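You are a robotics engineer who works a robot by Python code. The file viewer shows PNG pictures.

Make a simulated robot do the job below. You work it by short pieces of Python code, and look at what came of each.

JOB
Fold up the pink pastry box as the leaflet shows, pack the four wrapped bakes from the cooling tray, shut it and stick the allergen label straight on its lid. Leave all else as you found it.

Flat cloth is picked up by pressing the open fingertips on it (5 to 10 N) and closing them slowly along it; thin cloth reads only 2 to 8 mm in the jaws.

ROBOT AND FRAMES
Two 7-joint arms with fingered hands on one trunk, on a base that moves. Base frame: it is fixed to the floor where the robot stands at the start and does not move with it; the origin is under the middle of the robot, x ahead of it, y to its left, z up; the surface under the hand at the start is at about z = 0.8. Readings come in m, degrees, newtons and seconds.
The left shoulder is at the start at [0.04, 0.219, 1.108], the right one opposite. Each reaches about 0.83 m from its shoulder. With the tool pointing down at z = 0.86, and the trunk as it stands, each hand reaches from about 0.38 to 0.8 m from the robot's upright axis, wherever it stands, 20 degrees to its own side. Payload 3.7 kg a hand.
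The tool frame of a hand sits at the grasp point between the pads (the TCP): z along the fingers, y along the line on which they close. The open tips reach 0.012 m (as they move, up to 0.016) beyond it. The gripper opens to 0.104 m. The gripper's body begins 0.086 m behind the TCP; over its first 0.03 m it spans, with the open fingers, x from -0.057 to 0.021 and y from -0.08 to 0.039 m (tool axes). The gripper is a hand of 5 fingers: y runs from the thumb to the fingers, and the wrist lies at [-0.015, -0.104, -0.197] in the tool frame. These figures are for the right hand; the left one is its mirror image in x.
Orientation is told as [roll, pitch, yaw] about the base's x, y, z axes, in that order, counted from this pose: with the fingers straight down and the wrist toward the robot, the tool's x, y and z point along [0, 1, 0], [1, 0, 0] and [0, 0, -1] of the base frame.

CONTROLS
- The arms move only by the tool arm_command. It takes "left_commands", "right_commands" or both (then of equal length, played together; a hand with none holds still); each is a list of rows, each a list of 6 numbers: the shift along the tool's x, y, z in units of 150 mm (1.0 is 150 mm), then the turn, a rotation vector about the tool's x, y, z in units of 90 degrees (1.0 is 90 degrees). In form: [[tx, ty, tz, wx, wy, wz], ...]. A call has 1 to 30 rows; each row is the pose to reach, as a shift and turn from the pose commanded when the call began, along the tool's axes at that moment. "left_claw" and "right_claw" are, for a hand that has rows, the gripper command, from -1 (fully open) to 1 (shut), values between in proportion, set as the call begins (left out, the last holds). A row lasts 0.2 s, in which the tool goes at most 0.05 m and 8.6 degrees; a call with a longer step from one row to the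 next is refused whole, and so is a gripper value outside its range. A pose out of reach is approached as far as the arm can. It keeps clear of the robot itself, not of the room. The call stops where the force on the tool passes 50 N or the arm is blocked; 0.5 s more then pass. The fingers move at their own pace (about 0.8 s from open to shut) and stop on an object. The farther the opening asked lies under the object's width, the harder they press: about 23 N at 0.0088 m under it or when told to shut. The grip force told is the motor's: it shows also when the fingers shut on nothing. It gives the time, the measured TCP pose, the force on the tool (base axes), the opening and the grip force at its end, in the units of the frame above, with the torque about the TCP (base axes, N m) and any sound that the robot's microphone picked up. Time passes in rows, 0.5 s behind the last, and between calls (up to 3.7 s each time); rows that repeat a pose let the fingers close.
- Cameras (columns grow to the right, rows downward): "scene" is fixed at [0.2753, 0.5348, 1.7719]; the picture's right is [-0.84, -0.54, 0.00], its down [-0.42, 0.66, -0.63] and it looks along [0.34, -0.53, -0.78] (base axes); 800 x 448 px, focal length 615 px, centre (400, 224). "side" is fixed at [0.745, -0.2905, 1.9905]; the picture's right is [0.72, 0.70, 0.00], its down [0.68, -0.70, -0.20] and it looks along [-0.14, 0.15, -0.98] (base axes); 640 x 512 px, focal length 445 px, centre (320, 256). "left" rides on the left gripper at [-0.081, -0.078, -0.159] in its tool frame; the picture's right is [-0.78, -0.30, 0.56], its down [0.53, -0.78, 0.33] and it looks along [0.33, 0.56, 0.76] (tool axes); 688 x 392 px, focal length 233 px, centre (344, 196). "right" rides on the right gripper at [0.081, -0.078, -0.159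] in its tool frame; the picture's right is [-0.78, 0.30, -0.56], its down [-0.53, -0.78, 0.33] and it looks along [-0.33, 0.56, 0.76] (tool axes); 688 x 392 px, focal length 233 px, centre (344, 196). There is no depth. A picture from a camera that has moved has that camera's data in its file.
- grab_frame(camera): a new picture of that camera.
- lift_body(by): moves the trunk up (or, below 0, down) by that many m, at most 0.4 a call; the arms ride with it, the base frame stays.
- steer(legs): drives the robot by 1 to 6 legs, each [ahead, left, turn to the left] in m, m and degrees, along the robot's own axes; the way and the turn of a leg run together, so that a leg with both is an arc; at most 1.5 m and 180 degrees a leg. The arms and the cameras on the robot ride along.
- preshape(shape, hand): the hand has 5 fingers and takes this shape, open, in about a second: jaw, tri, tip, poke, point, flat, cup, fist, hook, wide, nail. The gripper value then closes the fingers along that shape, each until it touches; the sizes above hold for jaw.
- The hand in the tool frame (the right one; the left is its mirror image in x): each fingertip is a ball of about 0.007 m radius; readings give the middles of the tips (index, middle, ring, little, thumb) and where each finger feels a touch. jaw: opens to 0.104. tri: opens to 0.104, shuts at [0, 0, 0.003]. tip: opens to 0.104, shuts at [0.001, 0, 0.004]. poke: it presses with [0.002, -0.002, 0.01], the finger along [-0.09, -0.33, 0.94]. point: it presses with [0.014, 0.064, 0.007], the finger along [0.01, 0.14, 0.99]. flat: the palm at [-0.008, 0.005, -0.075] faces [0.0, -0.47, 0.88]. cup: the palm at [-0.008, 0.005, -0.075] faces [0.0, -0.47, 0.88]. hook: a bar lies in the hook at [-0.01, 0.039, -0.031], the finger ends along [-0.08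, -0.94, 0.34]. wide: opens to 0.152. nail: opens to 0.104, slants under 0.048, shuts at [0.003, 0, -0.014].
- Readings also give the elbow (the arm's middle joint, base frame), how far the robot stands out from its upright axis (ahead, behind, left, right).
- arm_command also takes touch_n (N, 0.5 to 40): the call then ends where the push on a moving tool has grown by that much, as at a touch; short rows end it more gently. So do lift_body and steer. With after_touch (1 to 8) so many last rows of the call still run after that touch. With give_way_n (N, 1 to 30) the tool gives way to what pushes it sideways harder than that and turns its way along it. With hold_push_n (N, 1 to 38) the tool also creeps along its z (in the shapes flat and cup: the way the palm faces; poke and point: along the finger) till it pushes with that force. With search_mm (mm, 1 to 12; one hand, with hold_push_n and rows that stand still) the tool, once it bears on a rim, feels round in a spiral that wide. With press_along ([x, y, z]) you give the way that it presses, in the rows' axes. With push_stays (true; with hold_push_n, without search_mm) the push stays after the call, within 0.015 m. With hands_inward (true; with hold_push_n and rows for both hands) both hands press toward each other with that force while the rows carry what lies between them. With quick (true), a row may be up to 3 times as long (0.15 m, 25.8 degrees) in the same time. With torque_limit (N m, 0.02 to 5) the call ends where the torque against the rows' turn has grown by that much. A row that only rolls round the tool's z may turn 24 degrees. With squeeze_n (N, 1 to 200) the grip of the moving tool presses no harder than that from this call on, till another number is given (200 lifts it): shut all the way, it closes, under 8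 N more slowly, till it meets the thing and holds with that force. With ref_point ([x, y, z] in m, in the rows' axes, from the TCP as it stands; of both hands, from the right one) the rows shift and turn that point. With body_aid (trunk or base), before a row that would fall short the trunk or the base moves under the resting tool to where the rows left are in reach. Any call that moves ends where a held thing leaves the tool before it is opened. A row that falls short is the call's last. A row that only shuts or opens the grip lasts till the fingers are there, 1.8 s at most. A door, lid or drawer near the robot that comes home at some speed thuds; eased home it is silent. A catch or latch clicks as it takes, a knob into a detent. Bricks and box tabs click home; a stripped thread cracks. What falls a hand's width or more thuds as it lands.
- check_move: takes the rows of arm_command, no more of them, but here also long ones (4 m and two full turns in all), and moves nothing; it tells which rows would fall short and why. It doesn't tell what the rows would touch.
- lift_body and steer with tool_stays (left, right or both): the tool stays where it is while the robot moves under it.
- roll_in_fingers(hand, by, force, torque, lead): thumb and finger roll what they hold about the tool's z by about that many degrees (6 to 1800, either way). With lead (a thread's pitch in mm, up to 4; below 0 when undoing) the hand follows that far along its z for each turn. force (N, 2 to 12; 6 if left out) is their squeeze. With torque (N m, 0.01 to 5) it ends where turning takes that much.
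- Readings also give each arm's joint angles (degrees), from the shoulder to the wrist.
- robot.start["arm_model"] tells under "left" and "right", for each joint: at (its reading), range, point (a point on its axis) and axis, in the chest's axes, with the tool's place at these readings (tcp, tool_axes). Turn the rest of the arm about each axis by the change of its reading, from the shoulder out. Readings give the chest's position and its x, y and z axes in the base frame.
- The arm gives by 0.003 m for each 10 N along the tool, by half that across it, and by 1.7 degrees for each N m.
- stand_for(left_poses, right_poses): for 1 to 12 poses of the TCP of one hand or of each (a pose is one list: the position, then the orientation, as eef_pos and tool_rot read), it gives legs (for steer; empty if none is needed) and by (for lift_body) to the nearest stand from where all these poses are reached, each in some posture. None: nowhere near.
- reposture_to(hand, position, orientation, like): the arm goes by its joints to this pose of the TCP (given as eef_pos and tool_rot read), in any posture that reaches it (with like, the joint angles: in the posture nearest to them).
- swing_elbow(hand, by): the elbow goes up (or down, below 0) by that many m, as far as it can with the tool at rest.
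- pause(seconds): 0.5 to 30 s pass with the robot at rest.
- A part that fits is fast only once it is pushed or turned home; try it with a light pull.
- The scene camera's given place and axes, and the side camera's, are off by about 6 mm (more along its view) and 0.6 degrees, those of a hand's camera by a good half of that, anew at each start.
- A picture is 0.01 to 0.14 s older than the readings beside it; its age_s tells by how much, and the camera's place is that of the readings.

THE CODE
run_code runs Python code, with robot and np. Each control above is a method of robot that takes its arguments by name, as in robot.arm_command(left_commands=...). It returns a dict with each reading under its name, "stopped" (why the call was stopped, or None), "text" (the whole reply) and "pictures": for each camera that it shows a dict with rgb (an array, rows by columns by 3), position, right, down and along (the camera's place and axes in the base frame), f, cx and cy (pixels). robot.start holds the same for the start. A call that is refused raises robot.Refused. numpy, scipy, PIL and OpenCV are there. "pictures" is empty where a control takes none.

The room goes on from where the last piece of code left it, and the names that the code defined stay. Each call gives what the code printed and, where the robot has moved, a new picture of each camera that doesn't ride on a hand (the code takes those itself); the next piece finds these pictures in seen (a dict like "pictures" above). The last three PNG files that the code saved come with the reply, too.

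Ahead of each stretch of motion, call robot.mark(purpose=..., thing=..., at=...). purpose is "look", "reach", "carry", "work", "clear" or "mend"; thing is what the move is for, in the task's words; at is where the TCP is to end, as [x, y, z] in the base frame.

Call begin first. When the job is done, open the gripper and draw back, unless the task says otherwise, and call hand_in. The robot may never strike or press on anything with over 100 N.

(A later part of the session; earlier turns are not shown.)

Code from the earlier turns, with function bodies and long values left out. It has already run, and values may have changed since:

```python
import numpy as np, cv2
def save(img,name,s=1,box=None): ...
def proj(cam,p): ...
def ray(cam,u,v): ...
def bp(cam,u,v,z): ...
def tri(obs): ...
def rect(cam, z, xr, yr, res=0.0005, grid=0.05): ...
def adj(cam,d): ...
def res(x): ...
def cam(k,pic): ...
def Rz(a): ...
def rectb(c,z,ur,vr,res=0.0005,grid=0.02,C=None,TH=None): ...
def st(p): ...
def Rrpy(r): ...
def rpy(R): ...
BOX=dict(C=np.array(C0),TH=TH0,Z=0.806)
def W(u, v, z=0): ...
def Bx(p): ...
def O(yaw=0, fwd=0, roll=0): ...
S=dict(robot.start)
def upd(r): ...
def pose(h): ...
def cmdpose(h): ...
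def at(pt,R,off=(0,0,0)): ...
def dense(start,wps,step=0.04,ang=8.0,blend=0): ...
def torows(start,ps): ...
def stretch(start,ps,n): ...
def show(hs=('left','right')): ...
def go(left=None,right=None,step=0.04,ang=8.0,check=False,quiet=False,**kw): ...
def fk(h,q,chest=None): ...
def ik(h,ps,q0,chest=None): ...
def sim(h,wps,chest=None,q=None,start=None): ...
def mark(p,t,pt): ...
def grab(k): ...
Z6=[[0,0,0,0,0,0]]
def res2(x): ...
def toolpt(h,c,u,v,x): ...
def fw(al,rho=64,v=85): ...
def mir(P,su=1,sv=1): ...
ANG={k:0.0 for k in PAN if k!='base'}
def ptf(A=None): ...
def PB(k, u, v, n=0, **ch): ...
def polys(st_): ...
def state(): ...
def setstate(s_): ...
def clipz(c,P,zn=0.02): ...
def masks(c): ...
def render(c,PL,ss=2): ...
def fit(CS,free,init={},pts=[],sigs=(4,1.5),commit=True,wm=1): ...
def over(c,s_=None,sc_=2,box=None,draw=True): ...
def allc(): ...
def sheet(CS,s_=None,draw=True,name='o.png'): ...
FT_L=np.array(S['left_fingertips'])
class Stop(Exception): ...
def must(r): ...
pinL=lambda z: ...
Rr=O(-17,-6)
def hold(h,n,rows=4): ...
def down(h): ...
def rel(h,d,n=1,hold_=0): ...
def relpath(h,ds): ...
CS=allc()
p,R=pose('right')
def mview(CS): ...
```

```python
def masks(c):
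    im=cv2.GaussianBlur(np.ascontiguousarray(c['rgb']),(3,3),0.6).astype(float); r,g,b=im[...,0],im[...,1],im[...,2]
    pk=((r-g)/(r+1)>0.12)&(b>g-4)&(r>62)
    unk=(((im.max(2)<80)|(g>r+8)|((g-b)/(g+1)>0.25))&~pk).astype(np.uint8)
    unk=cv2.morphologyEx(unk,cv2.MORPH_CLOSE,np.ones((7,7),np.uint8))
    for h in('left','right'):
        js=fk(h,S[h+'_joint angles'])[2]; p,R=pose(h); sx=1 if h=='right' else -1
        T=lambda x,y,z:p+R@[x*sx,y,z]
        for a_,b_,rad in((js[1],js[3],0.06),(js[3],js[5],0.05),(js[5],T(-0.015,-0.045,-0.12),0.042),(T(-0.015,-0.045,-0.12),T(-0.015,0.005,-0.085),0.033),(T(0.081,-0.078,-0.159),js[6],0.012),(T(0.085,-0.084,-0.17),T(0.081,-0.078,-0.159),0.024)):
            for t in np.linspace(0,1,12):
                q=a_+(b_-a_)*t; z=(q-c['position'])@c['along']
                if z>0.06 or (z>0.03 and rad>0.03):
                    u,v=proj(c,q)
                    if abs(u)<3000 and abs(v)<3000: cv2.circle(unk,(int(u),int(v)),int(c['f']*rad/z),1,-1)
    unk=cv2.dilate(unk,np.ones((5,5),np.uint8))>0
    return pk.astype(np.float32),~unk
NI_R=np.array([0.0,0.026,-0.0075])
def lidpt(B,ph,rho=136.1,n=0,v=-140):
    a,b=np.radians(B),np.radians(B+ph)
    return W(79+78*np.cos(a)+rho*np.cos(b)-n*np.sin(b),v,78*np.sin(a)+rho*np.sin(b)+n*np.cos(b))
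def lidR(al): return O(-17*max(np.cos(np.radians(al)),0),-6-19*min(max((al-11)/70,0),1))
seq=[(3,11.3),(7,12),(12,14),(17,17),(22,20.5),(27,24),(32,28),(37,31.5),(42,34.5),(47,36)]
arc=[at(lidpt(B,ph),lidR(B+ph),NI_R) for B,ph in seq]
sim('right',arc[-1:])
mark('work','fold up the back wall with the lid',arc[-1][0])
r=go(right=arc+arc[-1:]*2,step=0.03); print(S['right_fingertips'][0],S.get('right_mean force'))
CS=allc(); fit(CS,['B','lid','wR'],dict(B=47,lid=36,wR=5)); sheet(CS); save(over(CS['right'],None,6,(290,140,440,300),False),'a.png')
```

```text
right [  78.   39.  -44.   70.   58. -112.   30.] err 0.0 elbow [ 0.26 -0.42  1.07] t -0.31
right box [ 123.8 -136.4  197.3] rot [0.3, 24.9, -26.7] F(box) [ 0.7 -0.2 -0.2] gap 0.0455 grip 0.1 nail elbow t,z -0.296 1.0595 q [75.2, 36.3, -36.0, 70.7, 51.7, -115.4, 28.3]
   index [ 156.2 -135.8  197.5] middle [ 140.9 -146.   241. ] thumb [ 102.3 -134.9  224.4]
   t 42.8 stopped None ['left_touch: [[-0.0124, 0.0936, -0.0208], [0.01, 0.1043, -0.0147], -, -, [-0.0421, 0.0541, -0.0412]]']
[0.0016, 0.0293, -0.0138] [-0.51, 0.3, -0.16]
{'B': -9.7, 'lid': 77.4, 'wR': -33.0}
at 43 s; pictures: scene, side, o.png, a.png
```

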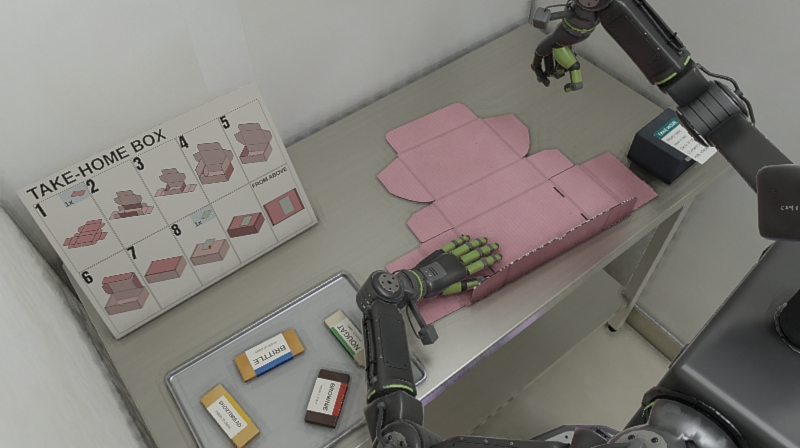

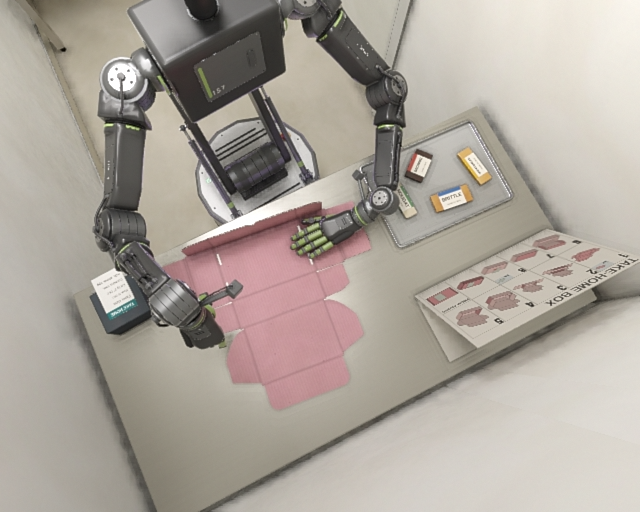

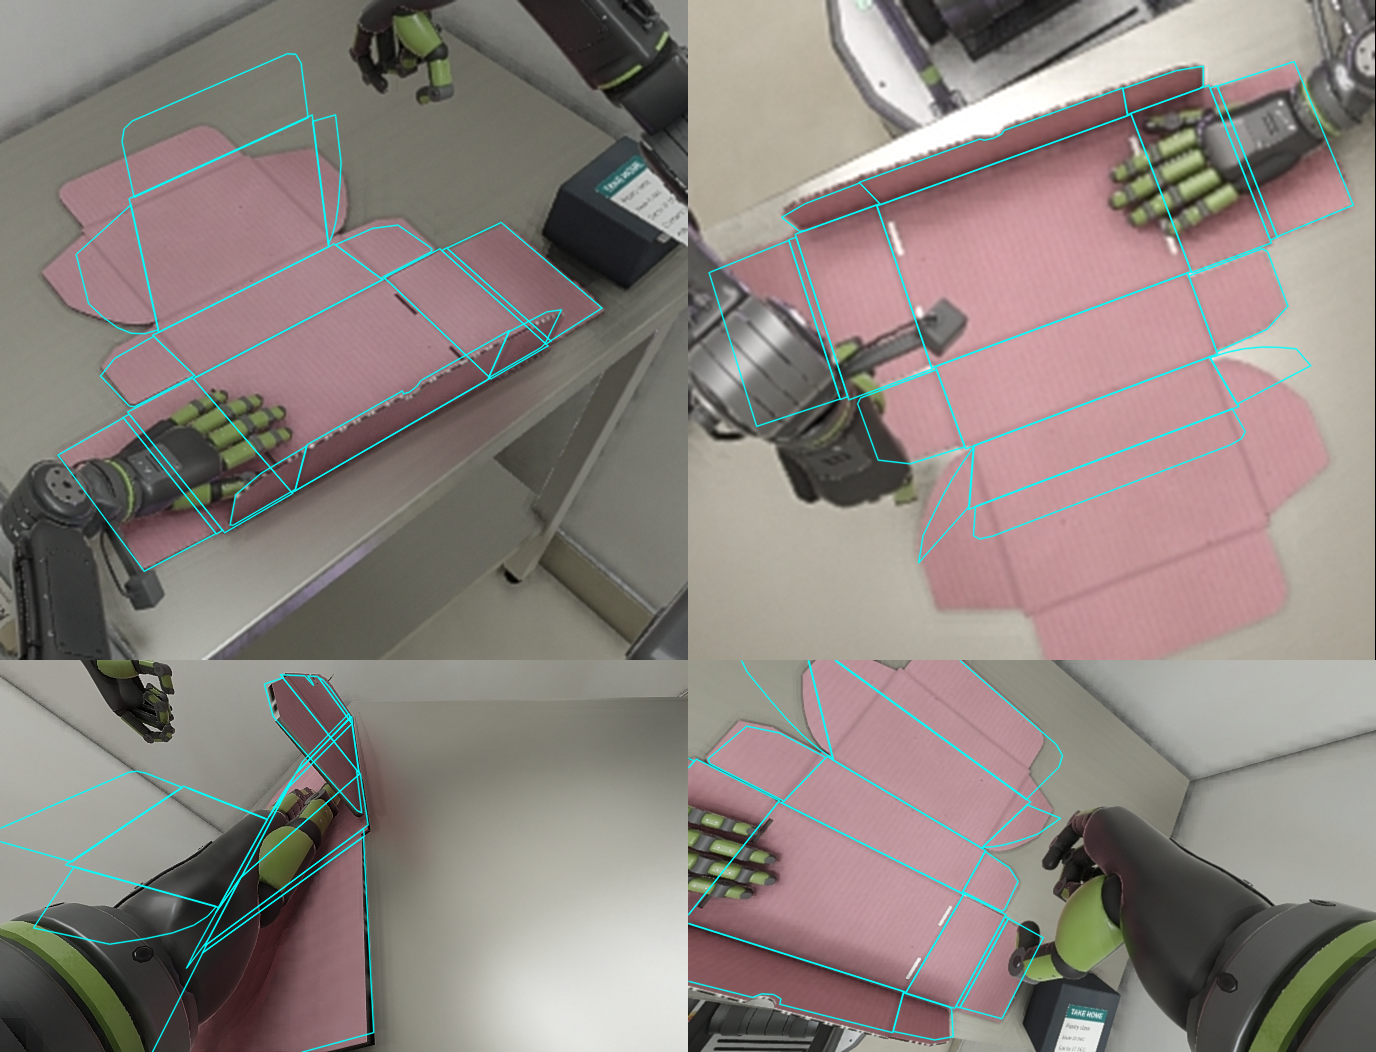

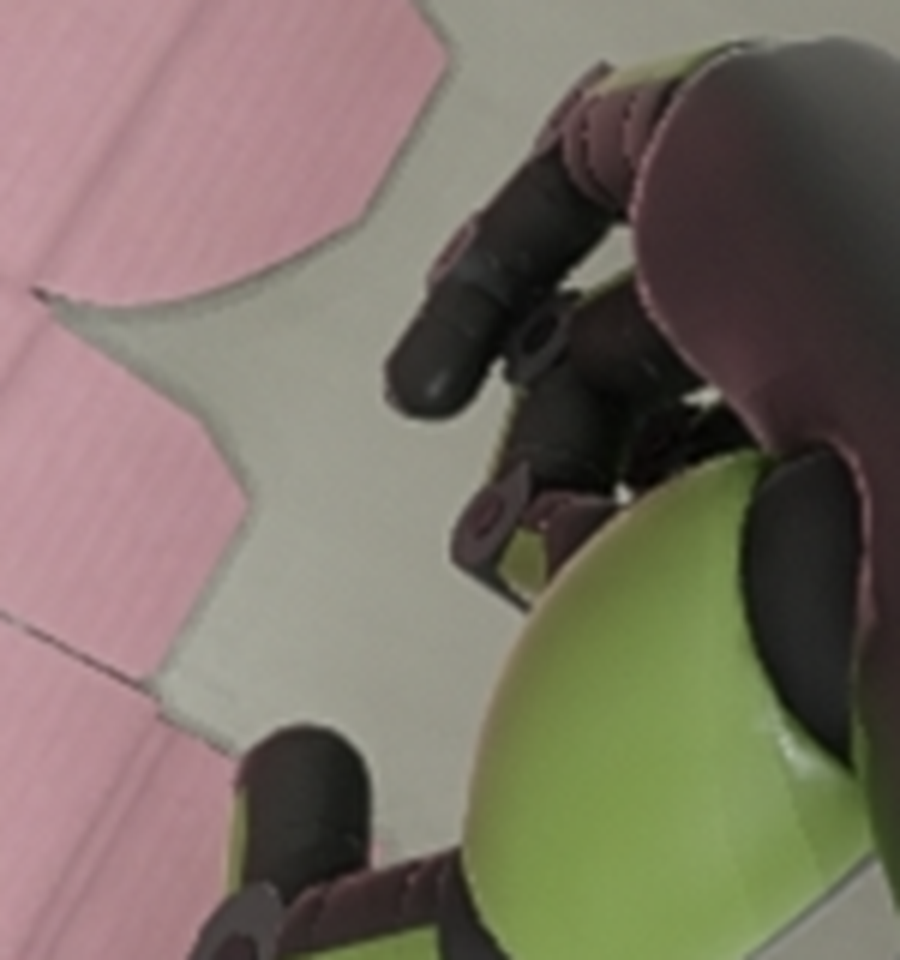

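```python
ANG.update(B=0,lid=0,wR=0); s_=fit(CS,['x','y','th','F'])
wr=[at(W(250,-140,110),O(-10,-10),NI_R),at(W(303,-140,25),Rr,NI_R),at(W(303,-140,2),Rr,NI_R)]
mark('mend','pastry box lid',wr[-1][0])
must(go(right=wr,step=0.035))
r=upd(robot.arm_command(right_commands=Z6*4,hold_push_n=3,press_along=down('right'))); show(['right'])
p,R=pose('right'); nb=Bx(p+R@NI_R); print('nail',nb)
d=np.array([293.8-nb[0],-138-nb[1],0])
r=upd(robot.arm_command(right_commands=rel('right',d,5,1),hold_push_n=3,press_along=down('right'))); show(['right']); print(S['right_fingertips'][0],S.get('right_mean force'))
p,R=pose('right'); print('nail',Bx(p+R@NI_R))
def lidR(al):
    return O(-17*max(np.cos(np.radians(al)),0),float(np.interp(al,[0,60,90,125,170],[-6,-8,-4,-6,-20])))
seq2=[(25,39),(35,39),(45,39),(55,39),(65,38),(75,36),(85,34),(95,33),(105,33),(115,33),(125,33),(131,33)]
q=sim('right',[at(lidpt(B,ph,130),lidR(B+ph),NI_R) for B,ph in seq2[::2]+seq2[-1:]])
```

```text
{'x': 477.3, 'y': -217.8, 'th': -25.7, 'F': 87.1}
right box [ 273.6 -135.4   -3.4] rot [-0.3, 6.3, -41.9] F(box) [ 0.1 -0.4 -0.7] gap 0.0455 grip 0.0 nail elbow t,z -0.225 1.0143 q [68.1, 22.8, -45.9, 34.3, 32.6, -65.4, 35.2]
   index [ 303.5 -142.3    7.1] middle [ 273.7 -144.3   43.6] thumb [ 246.1 -126.2   15.4]
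   t 44.9 stopped None ['left_touch: [[-0.0123, 0.0946, -0.0205], [0.0104, 0.1039, -0.0154], -, -, [-0.0402, 0.0538, -0.0414]]']
right box [ 275.  -134.1   -5.3] rot [-0.2, 5.9, -41.8] F(box) [-0.4 -1.7  3. ] gap 0.0454 grip 0.0 nail elbow t,z -0.227 1.0132 q [68.0, 22.5, -45.9, 33.7, 32.4, -64.7, 35.3]
   index [ 304.8 -141.     5.4] middle [ 274.8 -143.    41.7] thumb [ 247.3 -124.9   13.3]
   t 46.2 stopped None ['left_touch: [[-0.0122, 0.0957, -0.0206], [0.011, 0.1042, -0.0152], -, -, [-0.0404, 0.0543, -0.0417]]', 'right_touch: [[0.0057, 0.0261, -0.0064], -, -, -, -]']
nail [ 300.5869041  -141.43464626   -0.51238028]
right box [ 270.  -131.7   -5.2] rot [-0.1, 5.7, -41.9] F(box) [ 3.4 -1.1  5.2] gap 0.0472 grip 0.1 nail elbow t,z -0.237 1.005 q [66.3, 24.1, -45.8, 38.7, 32.0, -66.6, 37.4]
   index [ 302.8 -139.6    6. ] middle [ 269.5 -140.6   41.8] thumb [ 242.2 -122.5   13.3]
   t 47.9 stopped None ['left_touch: [[-0.012, 0.0951, -0.0208], [0.0109, 0.1039, -0.0148], -, -, [-0.0411, 0.0526, -0.0418]]', 'right_touch: [[0.0042, 0.028, -0.0066], -, -, -, -]']
[0.0016, 0.0324, -0.0145] [0.04, -0.31, 1.27]
nail [ 295.53715046 -139.12708701   -0.31940809]
right [ 67.  41. -41.  78.  44. -95.  37.] err 0.0 elbow [ 0.24 -0.42  1.03] t -0.31
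right [  64.   49.  -36.   96.   50. -100.   40.] err 0.0 elbow [ 0.2  -0.44  1.03] t -0.35
right [  60.   55.  -32.  112.   56. -105.   46.] err 0.0 elbow [ 0.17 -0.46  1.03] t -0.38
right [  55.   61.  -28.  125.   62. -108.   54.] err 0.0 elbow [ 0.14 -0.47  1.03] t -0.40
right [  47.   66.  -26.  135.   69. -108.   63.] err 0.0 elbow [ 0.1  -0.48  1.03] t -0.42
right [  38.   72.  -27.  141.   71. -101.   68.] err 1.8 elbow [ 0.07 -0.48  1.04] t -0.43
right [ 36.  74. -30. 141.  70. -98.  68.] err 5.5 elbow [ 0.06 -0.48  1.04] t -0.44
at 48 s; pictures: scene, side
```

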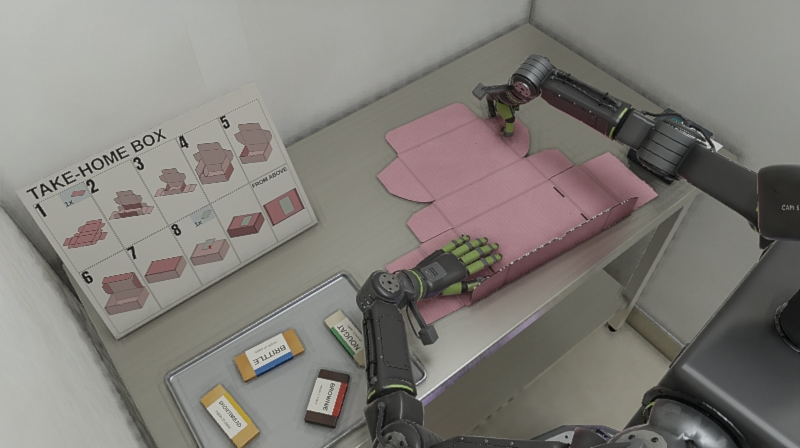

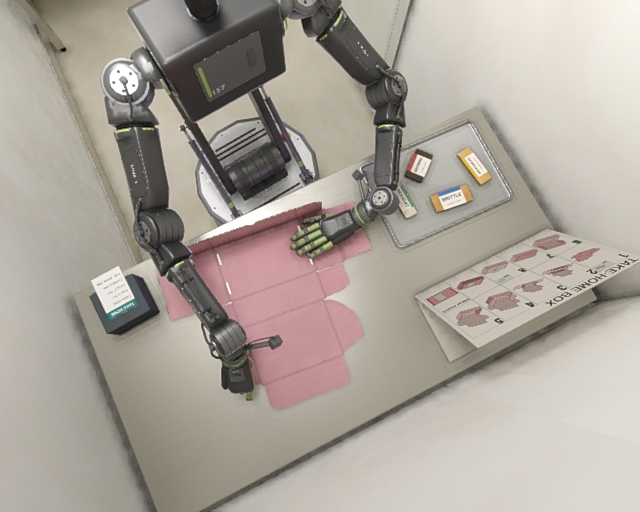

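```python
seq=[(0,1.5),(0,4),(0,8),(0,13),(0,19),(0,25),(0,31),(1,36),(6,38.5),(13,39),(20,39)]
arc=[at(lidpt(B,ph,137-min(ph,20)*0.05,0,-139),lidR(B+ph),NI_R) for B,ph in seq]
mark('work','fold up the back wall with the lid',arc[-1][0])
r=go(right=arc+arc[-1:]*2,step=0.03); print(S['right_fingertips'][0],S.get('right_mean force'))
CS=allc(); old=state(); fit(CS,['B','lid','wR'],dict(B=20,lid=39,wR=5)); sheet(CS); save(over(CS['right'],None,6,(290,140,440,300),False),'a.png')
```

```text
right box [ 193.  -134.5  140.6] rot [-0.4, 8.5, -34.6] F(box) [-0.4  0.2 -0.5] gap 0.0451 grip 0.1 nail elbow t,z -0.302 1.0276 q [67.8, 37.2, -39.6, 73.2, 40.6, -95.0, 36.3]
   index [ 224.5 -138.5  150. ] middle [ 196.  -143.6  187.5] thumb [ 165.2 -129.   160.5]
   t 51.0 stopped None ['left_touch: [[-0.0114, 0.0959, -0.0213], [0.0107, 0.1045, -0.0146], -, -, [-0.0378, 0.0537, -0.0411]]']
[0.0009, 0.03, -0.014] [-0.12, -0.06, 0.31]
{'B': -26.8, 'lid': 54.1, 'wR': 4.0}
at 51 s; pictures: scene, side, o.png, a.png
```

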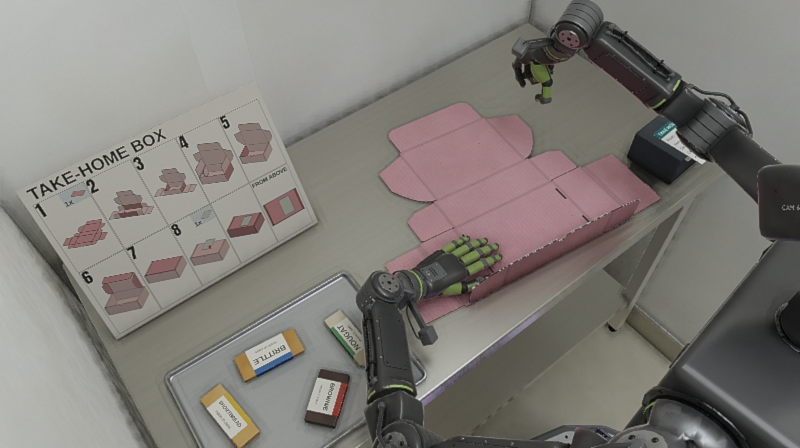

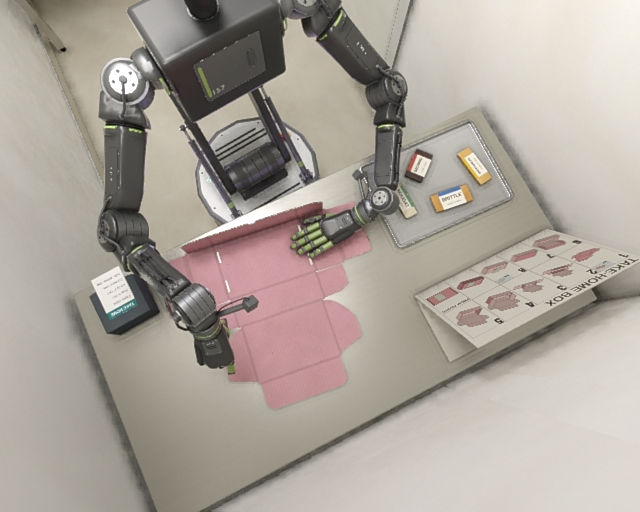

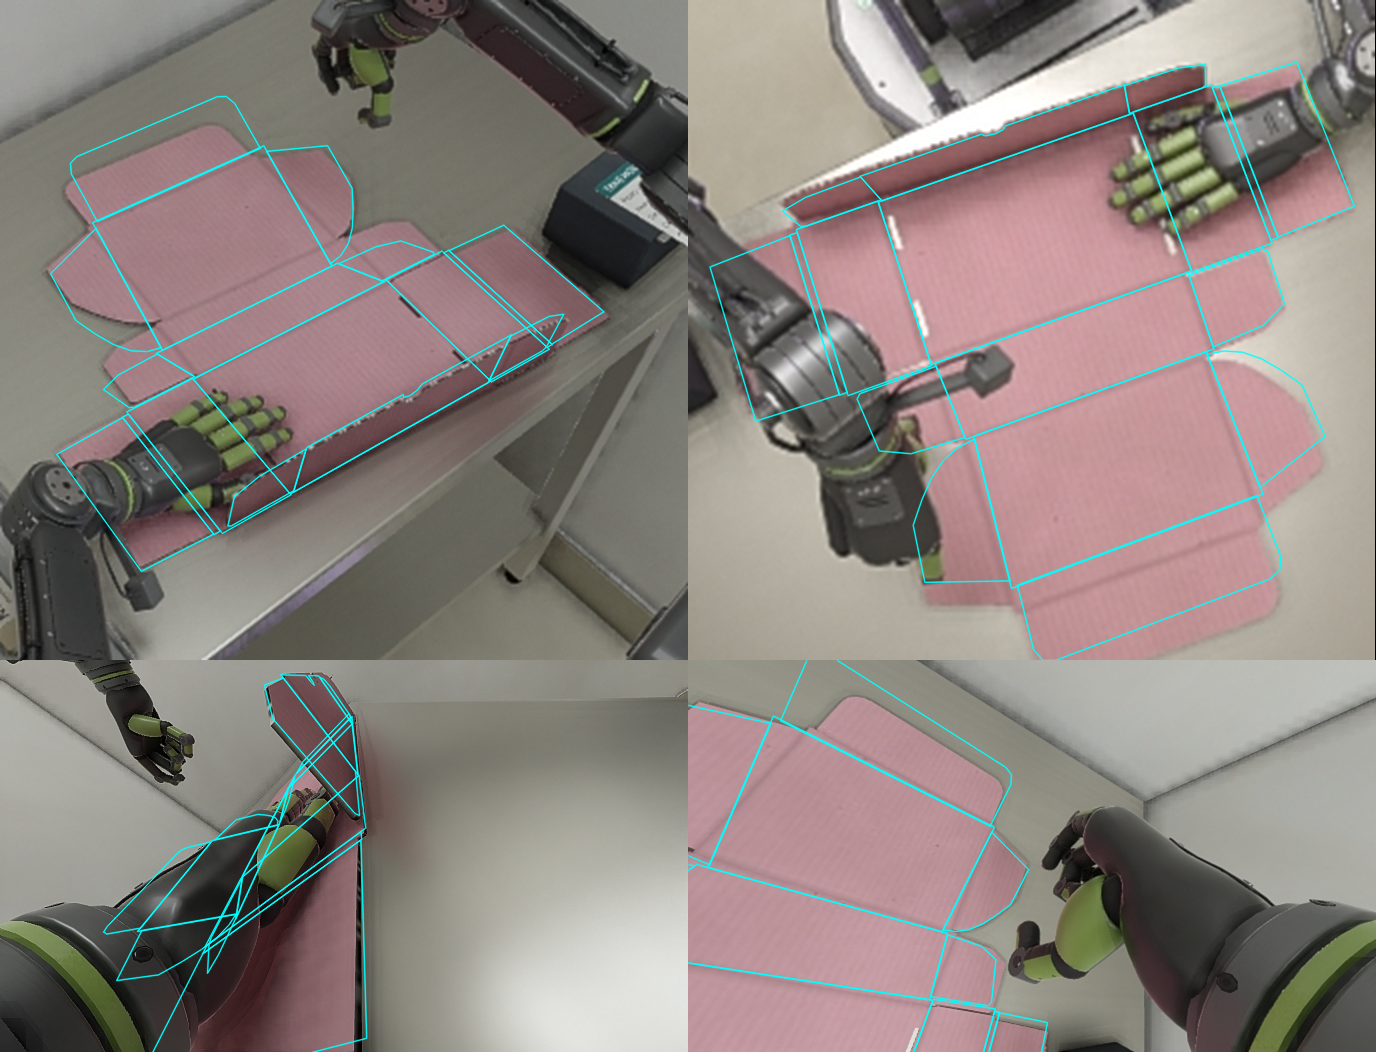

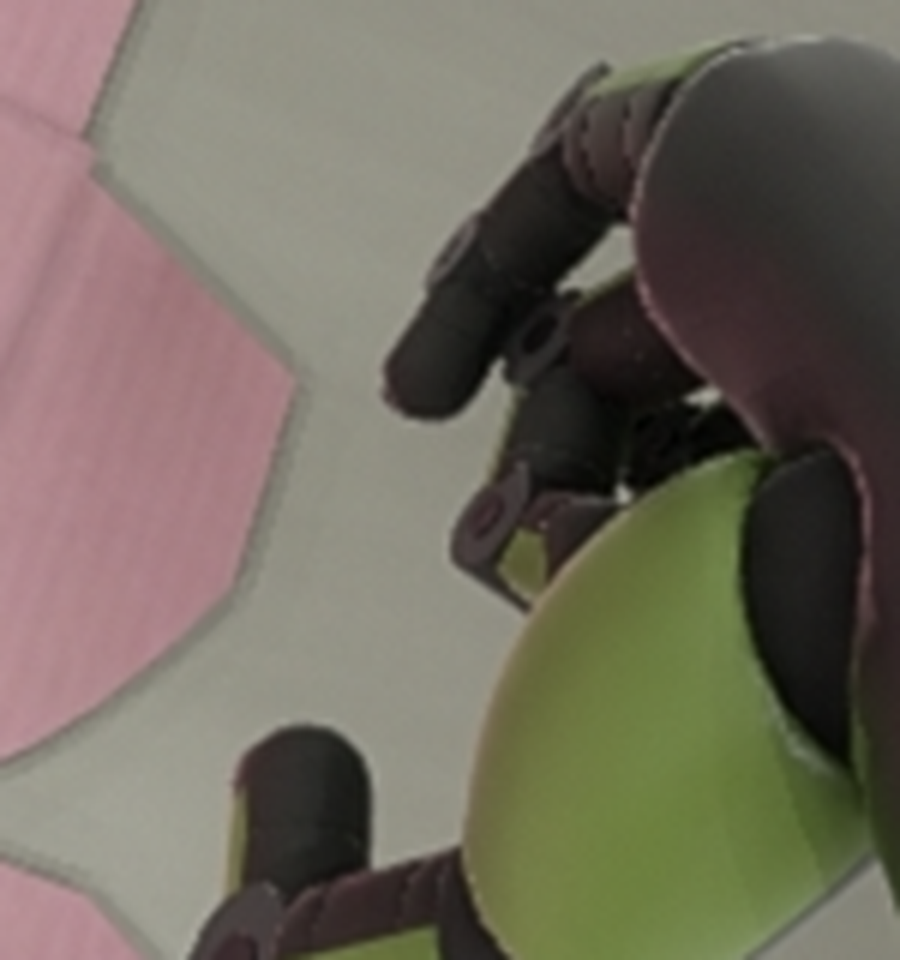

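```python
ANG.update(B=0,lid=0,wR=0); s_=fit({k:CS[k] for k in('scene','side','right')},['x','y','th','F','lid'],dict(th=-27,lid=0.5)); ANG['lid']=0
sheet(CS); show()
print('chest',np.round(Bx(S['chest position'])))
MID=FT_L[1]+np.array([0,-0.019,-0.011])   # on the middle finger's axis, 22 mm from its tip
Rt=O(-58,12,0)
def lean(d,v=70,dz=0):
    a=np.radians(d); return at(W(-79-78*np.sin(a)+4.5,v,-1+78*np.cos(a)+7+dz),Rt,MID)
wl=[at(W(0,90,50),O(-86,18,2),FT_L[1]),at(W(-10,80,115),O(-72,14,0),FT_L[1]),lean(3,dz=25),lean(3),lean(25),lean(52)]
go(left=wl,check=True); sim('left',wl)
```

```text
{'x': 474.2, 'y': -216.5, 'th': -26.9, 'F': 88.9, 'lid': 0.8}
left box [-16.7 171.1 -55.9] rot [3.5, -24.0, -113.4] F(box) [-2.4  0.6 20.4] gap 0.0961 grip 0.1 flat elbow t,z 0.432 0.9275 q [49.7, 25.5, -62.9, 69.4, 114.6, -60.6, -84.2]
   index [-23.7  93.1   5.3] middle [-1.4 82.2  5.6] thumb [-55.6 135.4   7.7]
right box [ 199.1 -130.1  140.6] rot [-0.4, 8.5, -34.6] F(box) [-0.4  0.2 -0.5] gap 0.0451 grip 0.1 nail elbow t,z -0.302 1.0276 q [67.8, 37.2, -39.6, 73.2, 40.6, -95.0, 36.3]
   index [ 230.7 -133.3  150. ] middle [ 202.3 -139.1  187.5] thumb [ 171.3 -125.2  160.5]
   t 51.0 stopped None ['left_touch: [[-0.0114, 0.0959, -0.0213], [0.0107, 0.1045, -0.0146], -, -, [-0.0378, 0.0537, -0.0411]]']
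chest [-478.   53.  309.]
11 rows: every row is in reach
left fingertips at the last pose, as now bent (base frame): [[0.363, -0.11, 0.842], [0.386, -0.119, 0.839], [0.407, -0.108, 0.842], [0.426, -0.082, 0.851], [0.332, -0.071, 0.857]]
left [ 58.  29. -65.  77. 110. -63. -70.] err 0.0 elbow [0.43 0.33 0.97] t 0.45
left [ 64.  37. -68. 101.  97. -55. -34.] err 0.0 elbow [0.43 0.37 1.  ] t 0.49
left [ 56.  40. -68. 126.  62. -55.   9.] err 0.0 elbow [0.41 0.39 0.97] t 0.50
left [ 53.  40. -70. 125.  59. -53.   7.] err 0.0 elbow [0.41 0.39 0.96] t 0.50
left [ 50.  42. -70. 130.  54. -53.  10.] err 0.0 elbow [0.39 0.4  0.96] t 0.51
left [ 44.  45. -72. 134.  47. -52.  12.] err 0.0 elbow [0.37 0.42 0.94] t 0.52
at 51 s; pictures: scene, side, o.png
```

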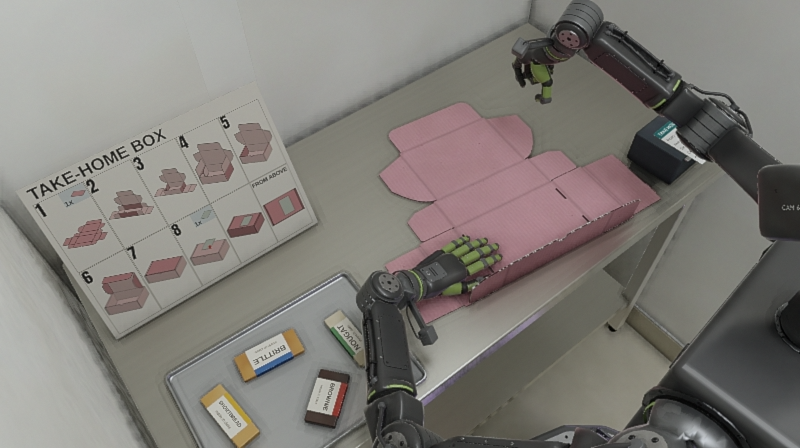

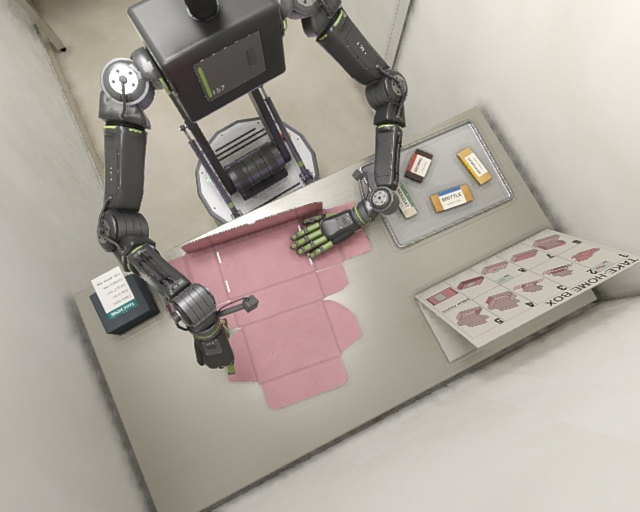

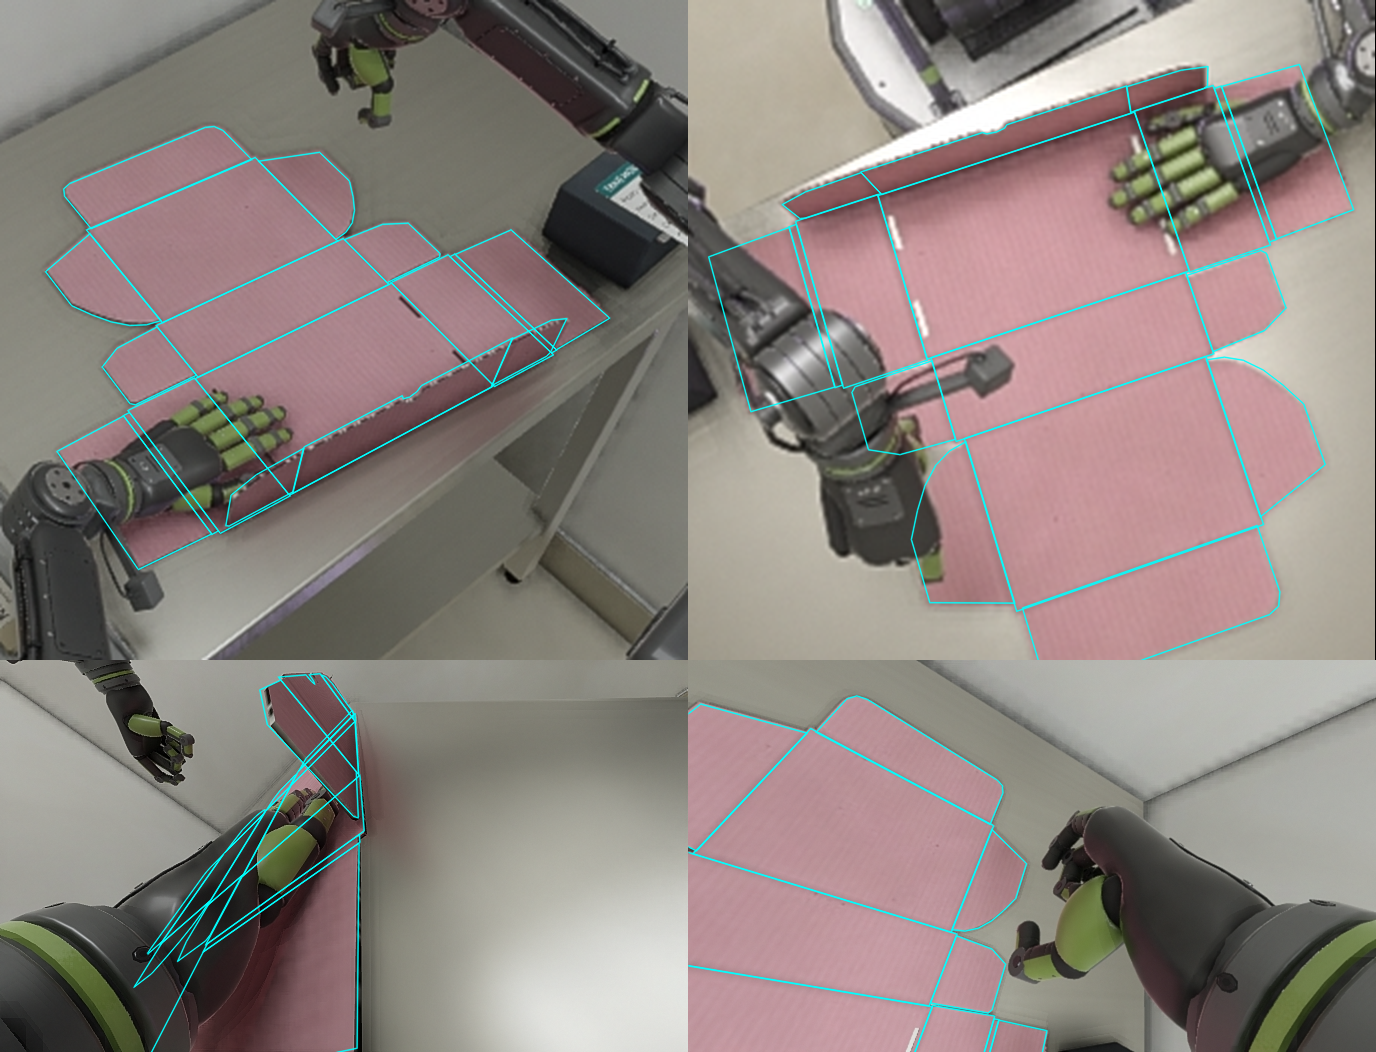

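```python
wl=[at(W(3,88,50),O(-86,18,2),FT_L[1]),at(W(-10,80,118),O(-74,14,0),FT_L[1]),lean(1,dz=25),lean(1,dz=8)]
wr=[at(W(300,-140,140),O(-10,-8),NI_R)]
mark('mend','pink pastry box front wall',wl[-1][0])
must(go(left=wl,right=wr))
r=go(left=[lean(1,dz=-6)],step=0.005,touch_n=2)
CS=allc(); sheet(CS); print(S.get('left_touch'))
```

```text
left box [-124.3  124.7   38.5] rot [1.3, -8.7, -85.0] F(box) [-0.5  0.7 -0.1] gap 0.0 grip 0.0 flat elbow t,z 0.498 0.9873 q [61.8, 38.9, -77.3, 125.0, 58.2, -52.9, 12.9]
   index [-85.6  39.4  76.7] middle [-60.9  43.1  73.8] thumb [-133.    61.4   92.2]
right box [ 275.2 -135.   135. ] rot [0.2, 8.0, -36.2] F(box) [ 0.  -0.7  0. ] gap 0.0451 grip 0.1 nail elbow t,z -0.245 1.0691 q [79.4, 26.0, -41.6, 40.3, 36.4, -81.9, 25.2]
   index [ 306.6 -139.3  144.7] middle [ 277.6 -144.5  181.9] thumb [ 247.3 -129.5  154.7]
   t 54.0 stopped None []
left box [-126.3  130.4   34.7] rot [0.3, -11.7, -84.9] F(box) [-0.5  0.7 -0.5] gap 0.0 grip 0.0 flat elbow t,z 0.507 0.9867 q [59.5, 41.8, -76.9, 125.4, 58.6, -48.3, 10.8]
   index [-89.8  50.6  75. ] middle [-63.6  50.7  75.1] thumb [-135.8   70.1   91.6]
   t 55.7 stopped None []
[[-0.0114, 0.0959, -0.0213], [0.0107, 0.1045, -0.0146], None, None, [-0.0378, 0.0537, -0.0411]]
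at 56 s; pictures: scene, side, o.png
```

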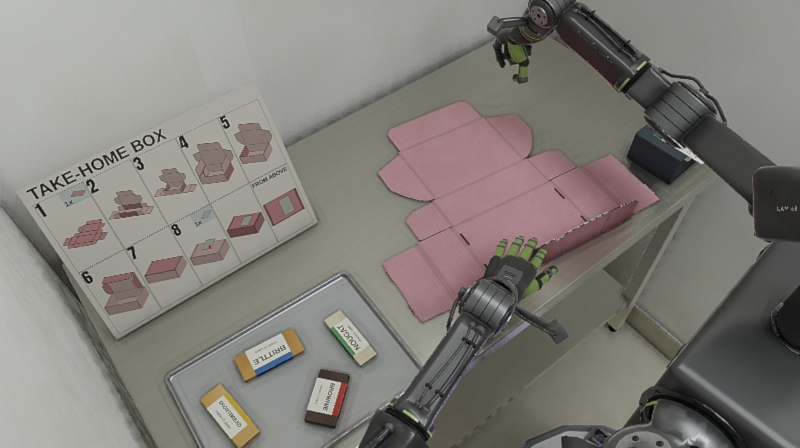

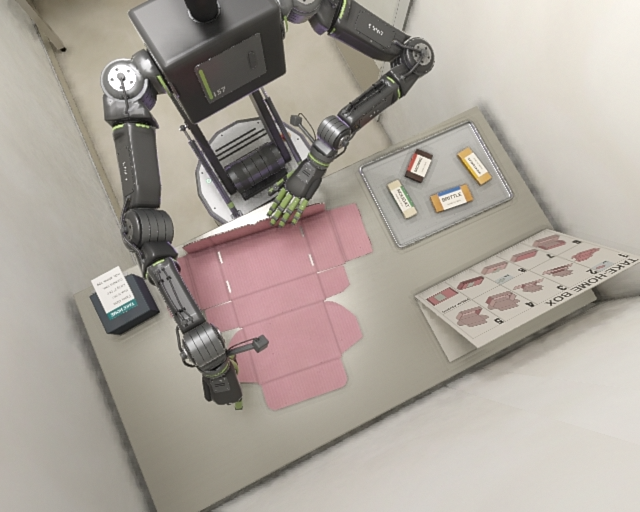

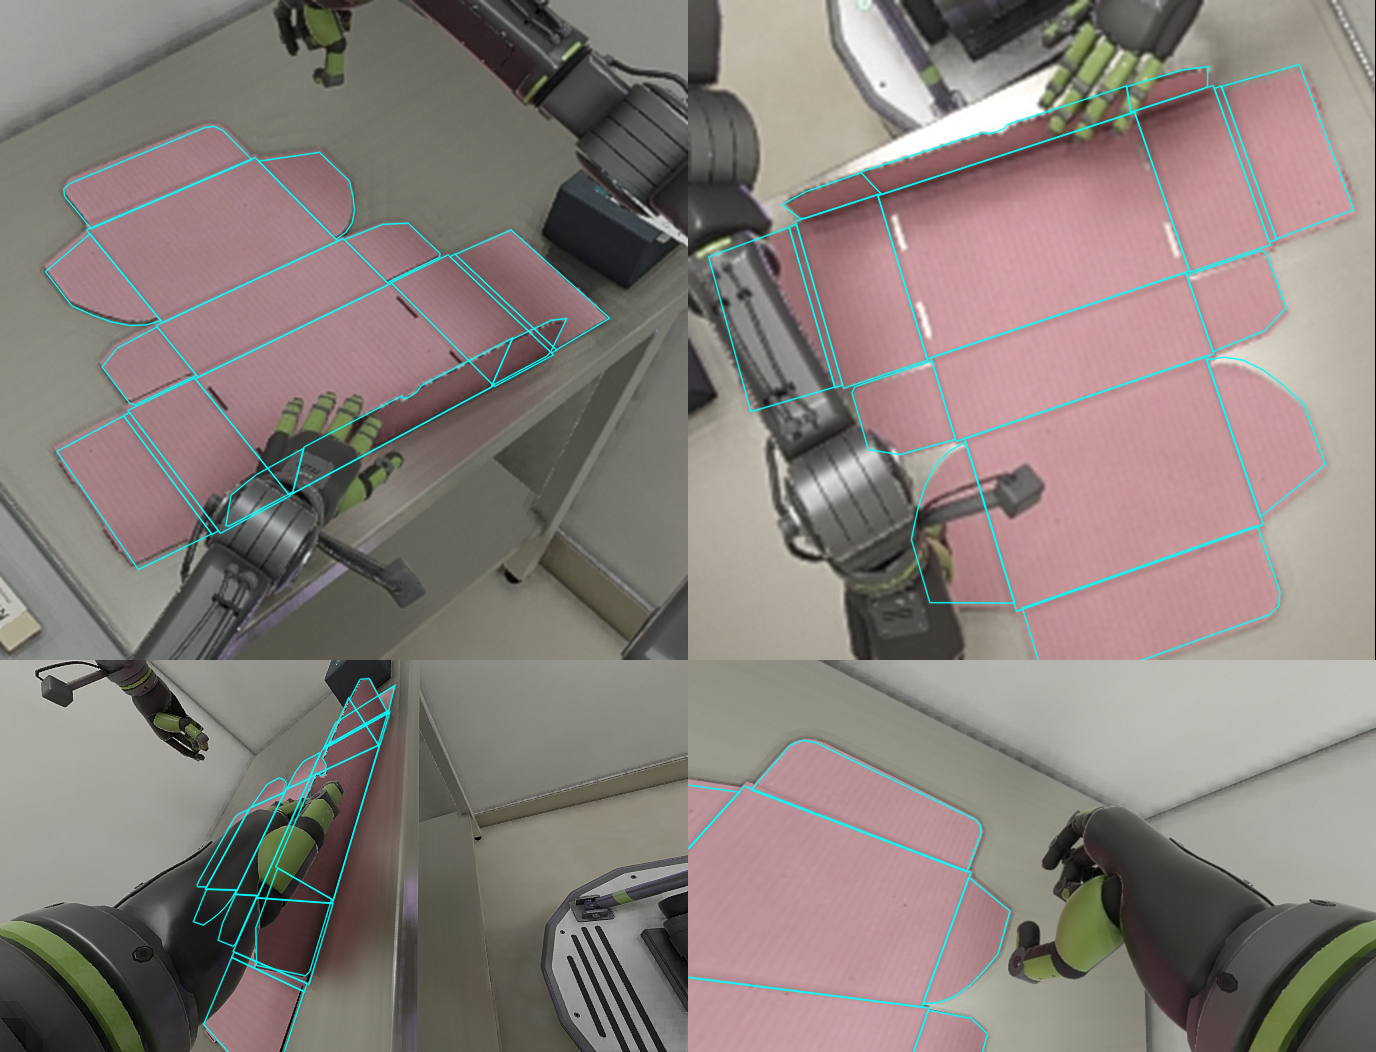

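```python
def leanrel(d0,d1,n):
    f=lambda d:np.array([-78*np.sin(np.radians(d)),0,78*np.cos(np.radians(d))])
    return [f(d)-f(d0) for d in np.linspace(d0,d1,n+1)[1:]]
mark('work','tip the box up by its front wall',pose('left')[0]+Rz(BOX['TH'])@leanrel(1,42,1)[0]/1000)
r=upd(robot.arm_command(left_commands=Z6*2+relpath('left',leanrel(1,42,10)),hold_push_n=4.5,press_along=down('left'))); show(['left']); print(S['left_fingertips'])
CS=allc(); sheet(CS,draw=False)
```

```text
left box [-176.7  130.1    7.8] rot [0.2, -11.9, -84.7] F(box) [0.5 0.9 1.8] gap 0.0 grip 0.1 flat elbow t,z 0.522 0.9633 q [51.6, 45.8, -78.2, 133.4, 47.2, -48.0, 16.0]
   index [-139.9   50.5   48.5] middle [-114.6   50.6   49.3] thumb [-186.    69.9   65. ]
   t 58.6 stopped None ['left_touch: [-, [0.0062, 0.0851, -0.0323], -, -, -]']
[[-0.0112, 0.0934, -0.0219], [0.0103, 0.1067, -0.0199], [0.033, 0.099, -0.024], [0.055, 0.0749, -0.0349], [-0.0398, 0.0567, -0.0466]]
at 59 s; pictures: scene, side, o.png
```

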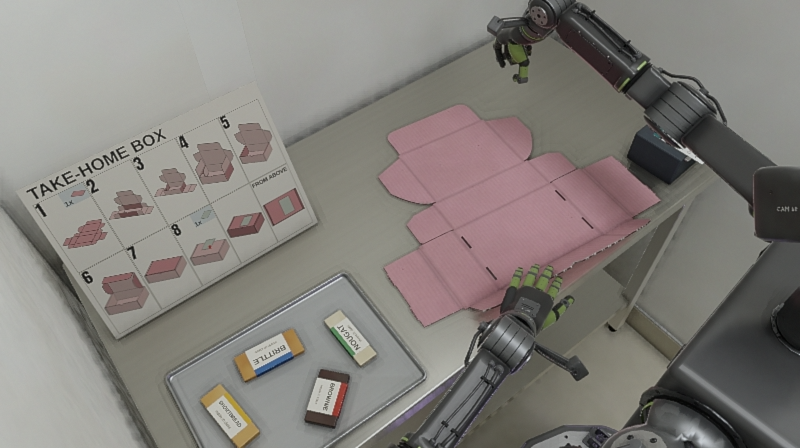

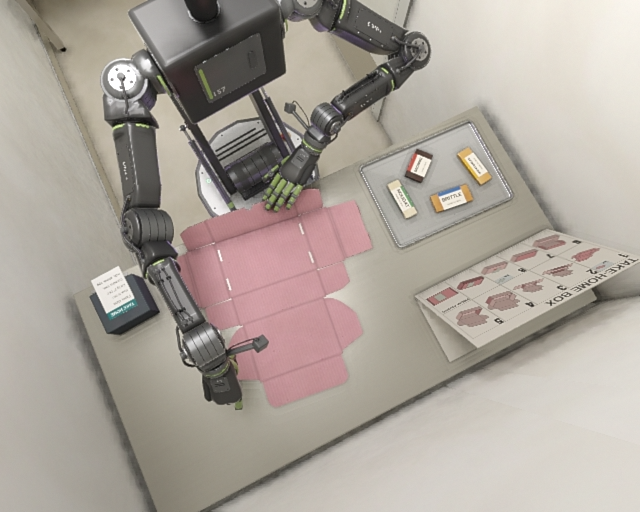

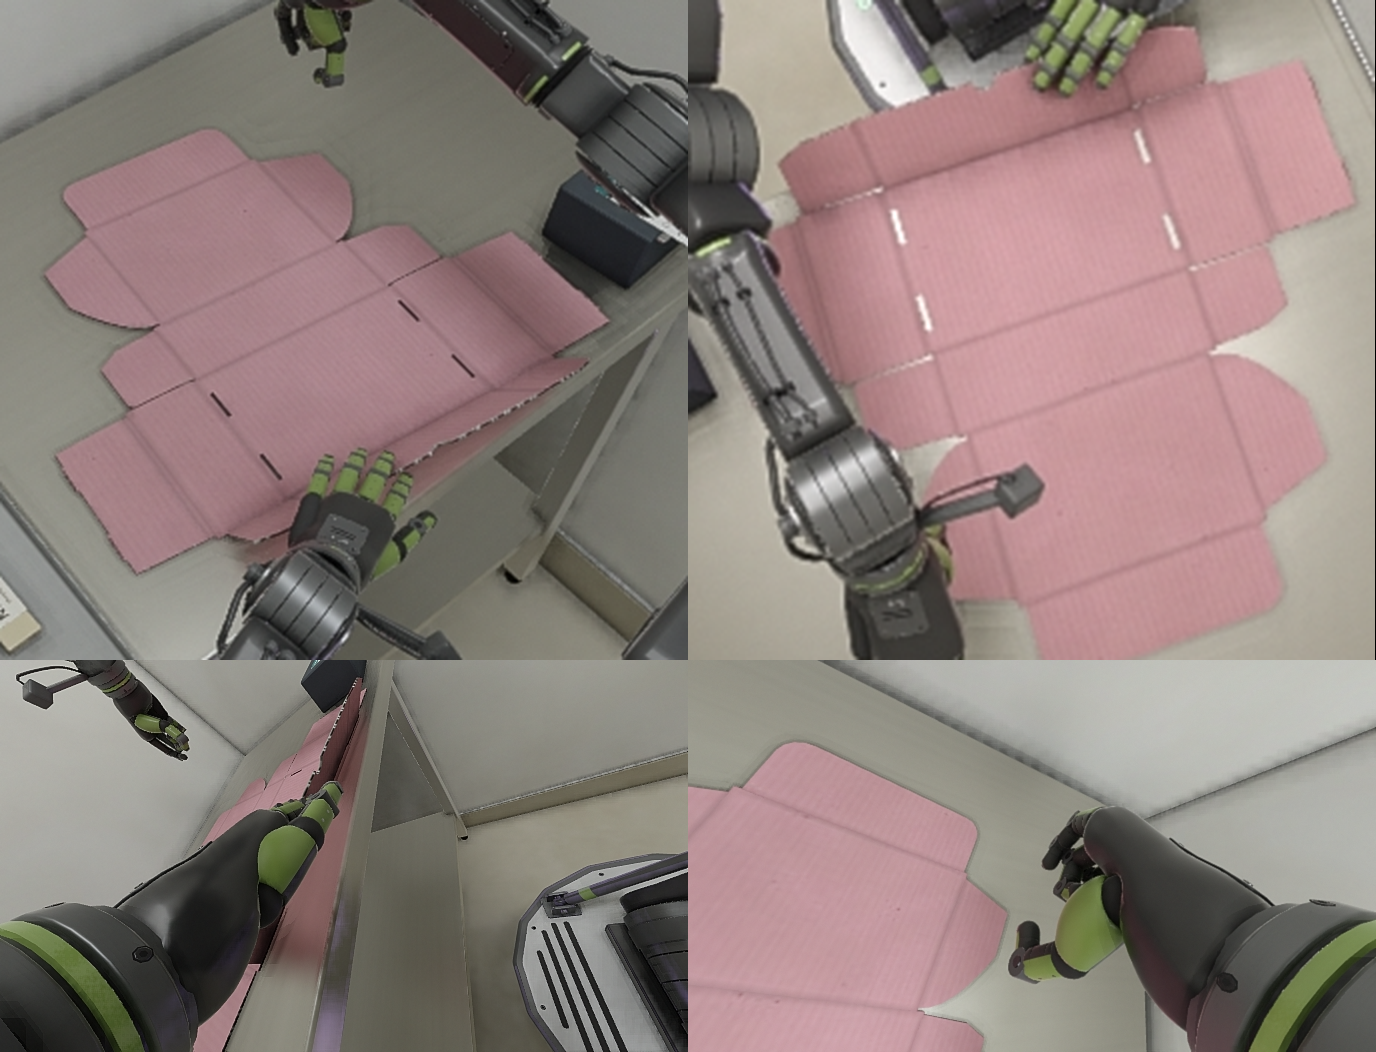

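```python
s_=fit({k:CS[k] for k in('scene','side','right')},['x','y','th','F','ry','dz','B'],dict(F=45),commit=False); sheet(CS,s_)
r=upd(robot.pause(seconds=0.5)); print([l for l in r['text'].split('\n') if 'force' in l or 'torque' in l])
save(over(CS['left'],None,5,(250,0,450,240),False),'a.png')
```

```text
{'x': 472.8, 'y': -211.5, 'th': -26.8, 'F': 44.8, 'ry': -2.8, 'dz': 0.0, 'B': -3.4}
['left_contact_force: [0.2, -0.2, -0.2]', 'left_mean force: [0.5, -0.51, 0.7]', 'left_wrist_torque: [-0.07, -0.04, 0.02]', 'left_finger_force: 0.0', 'right_contact_force: [0.0, -0.3, 0.8]', 'right_mean force: [-0.68, 0.16, 0.13]', 'right_wrist_torque: [0.01, 0.01, 0.04]', 'right_finger_force: 0.0']
at 59 s; pictures: scene, side, o.png, a.png
```

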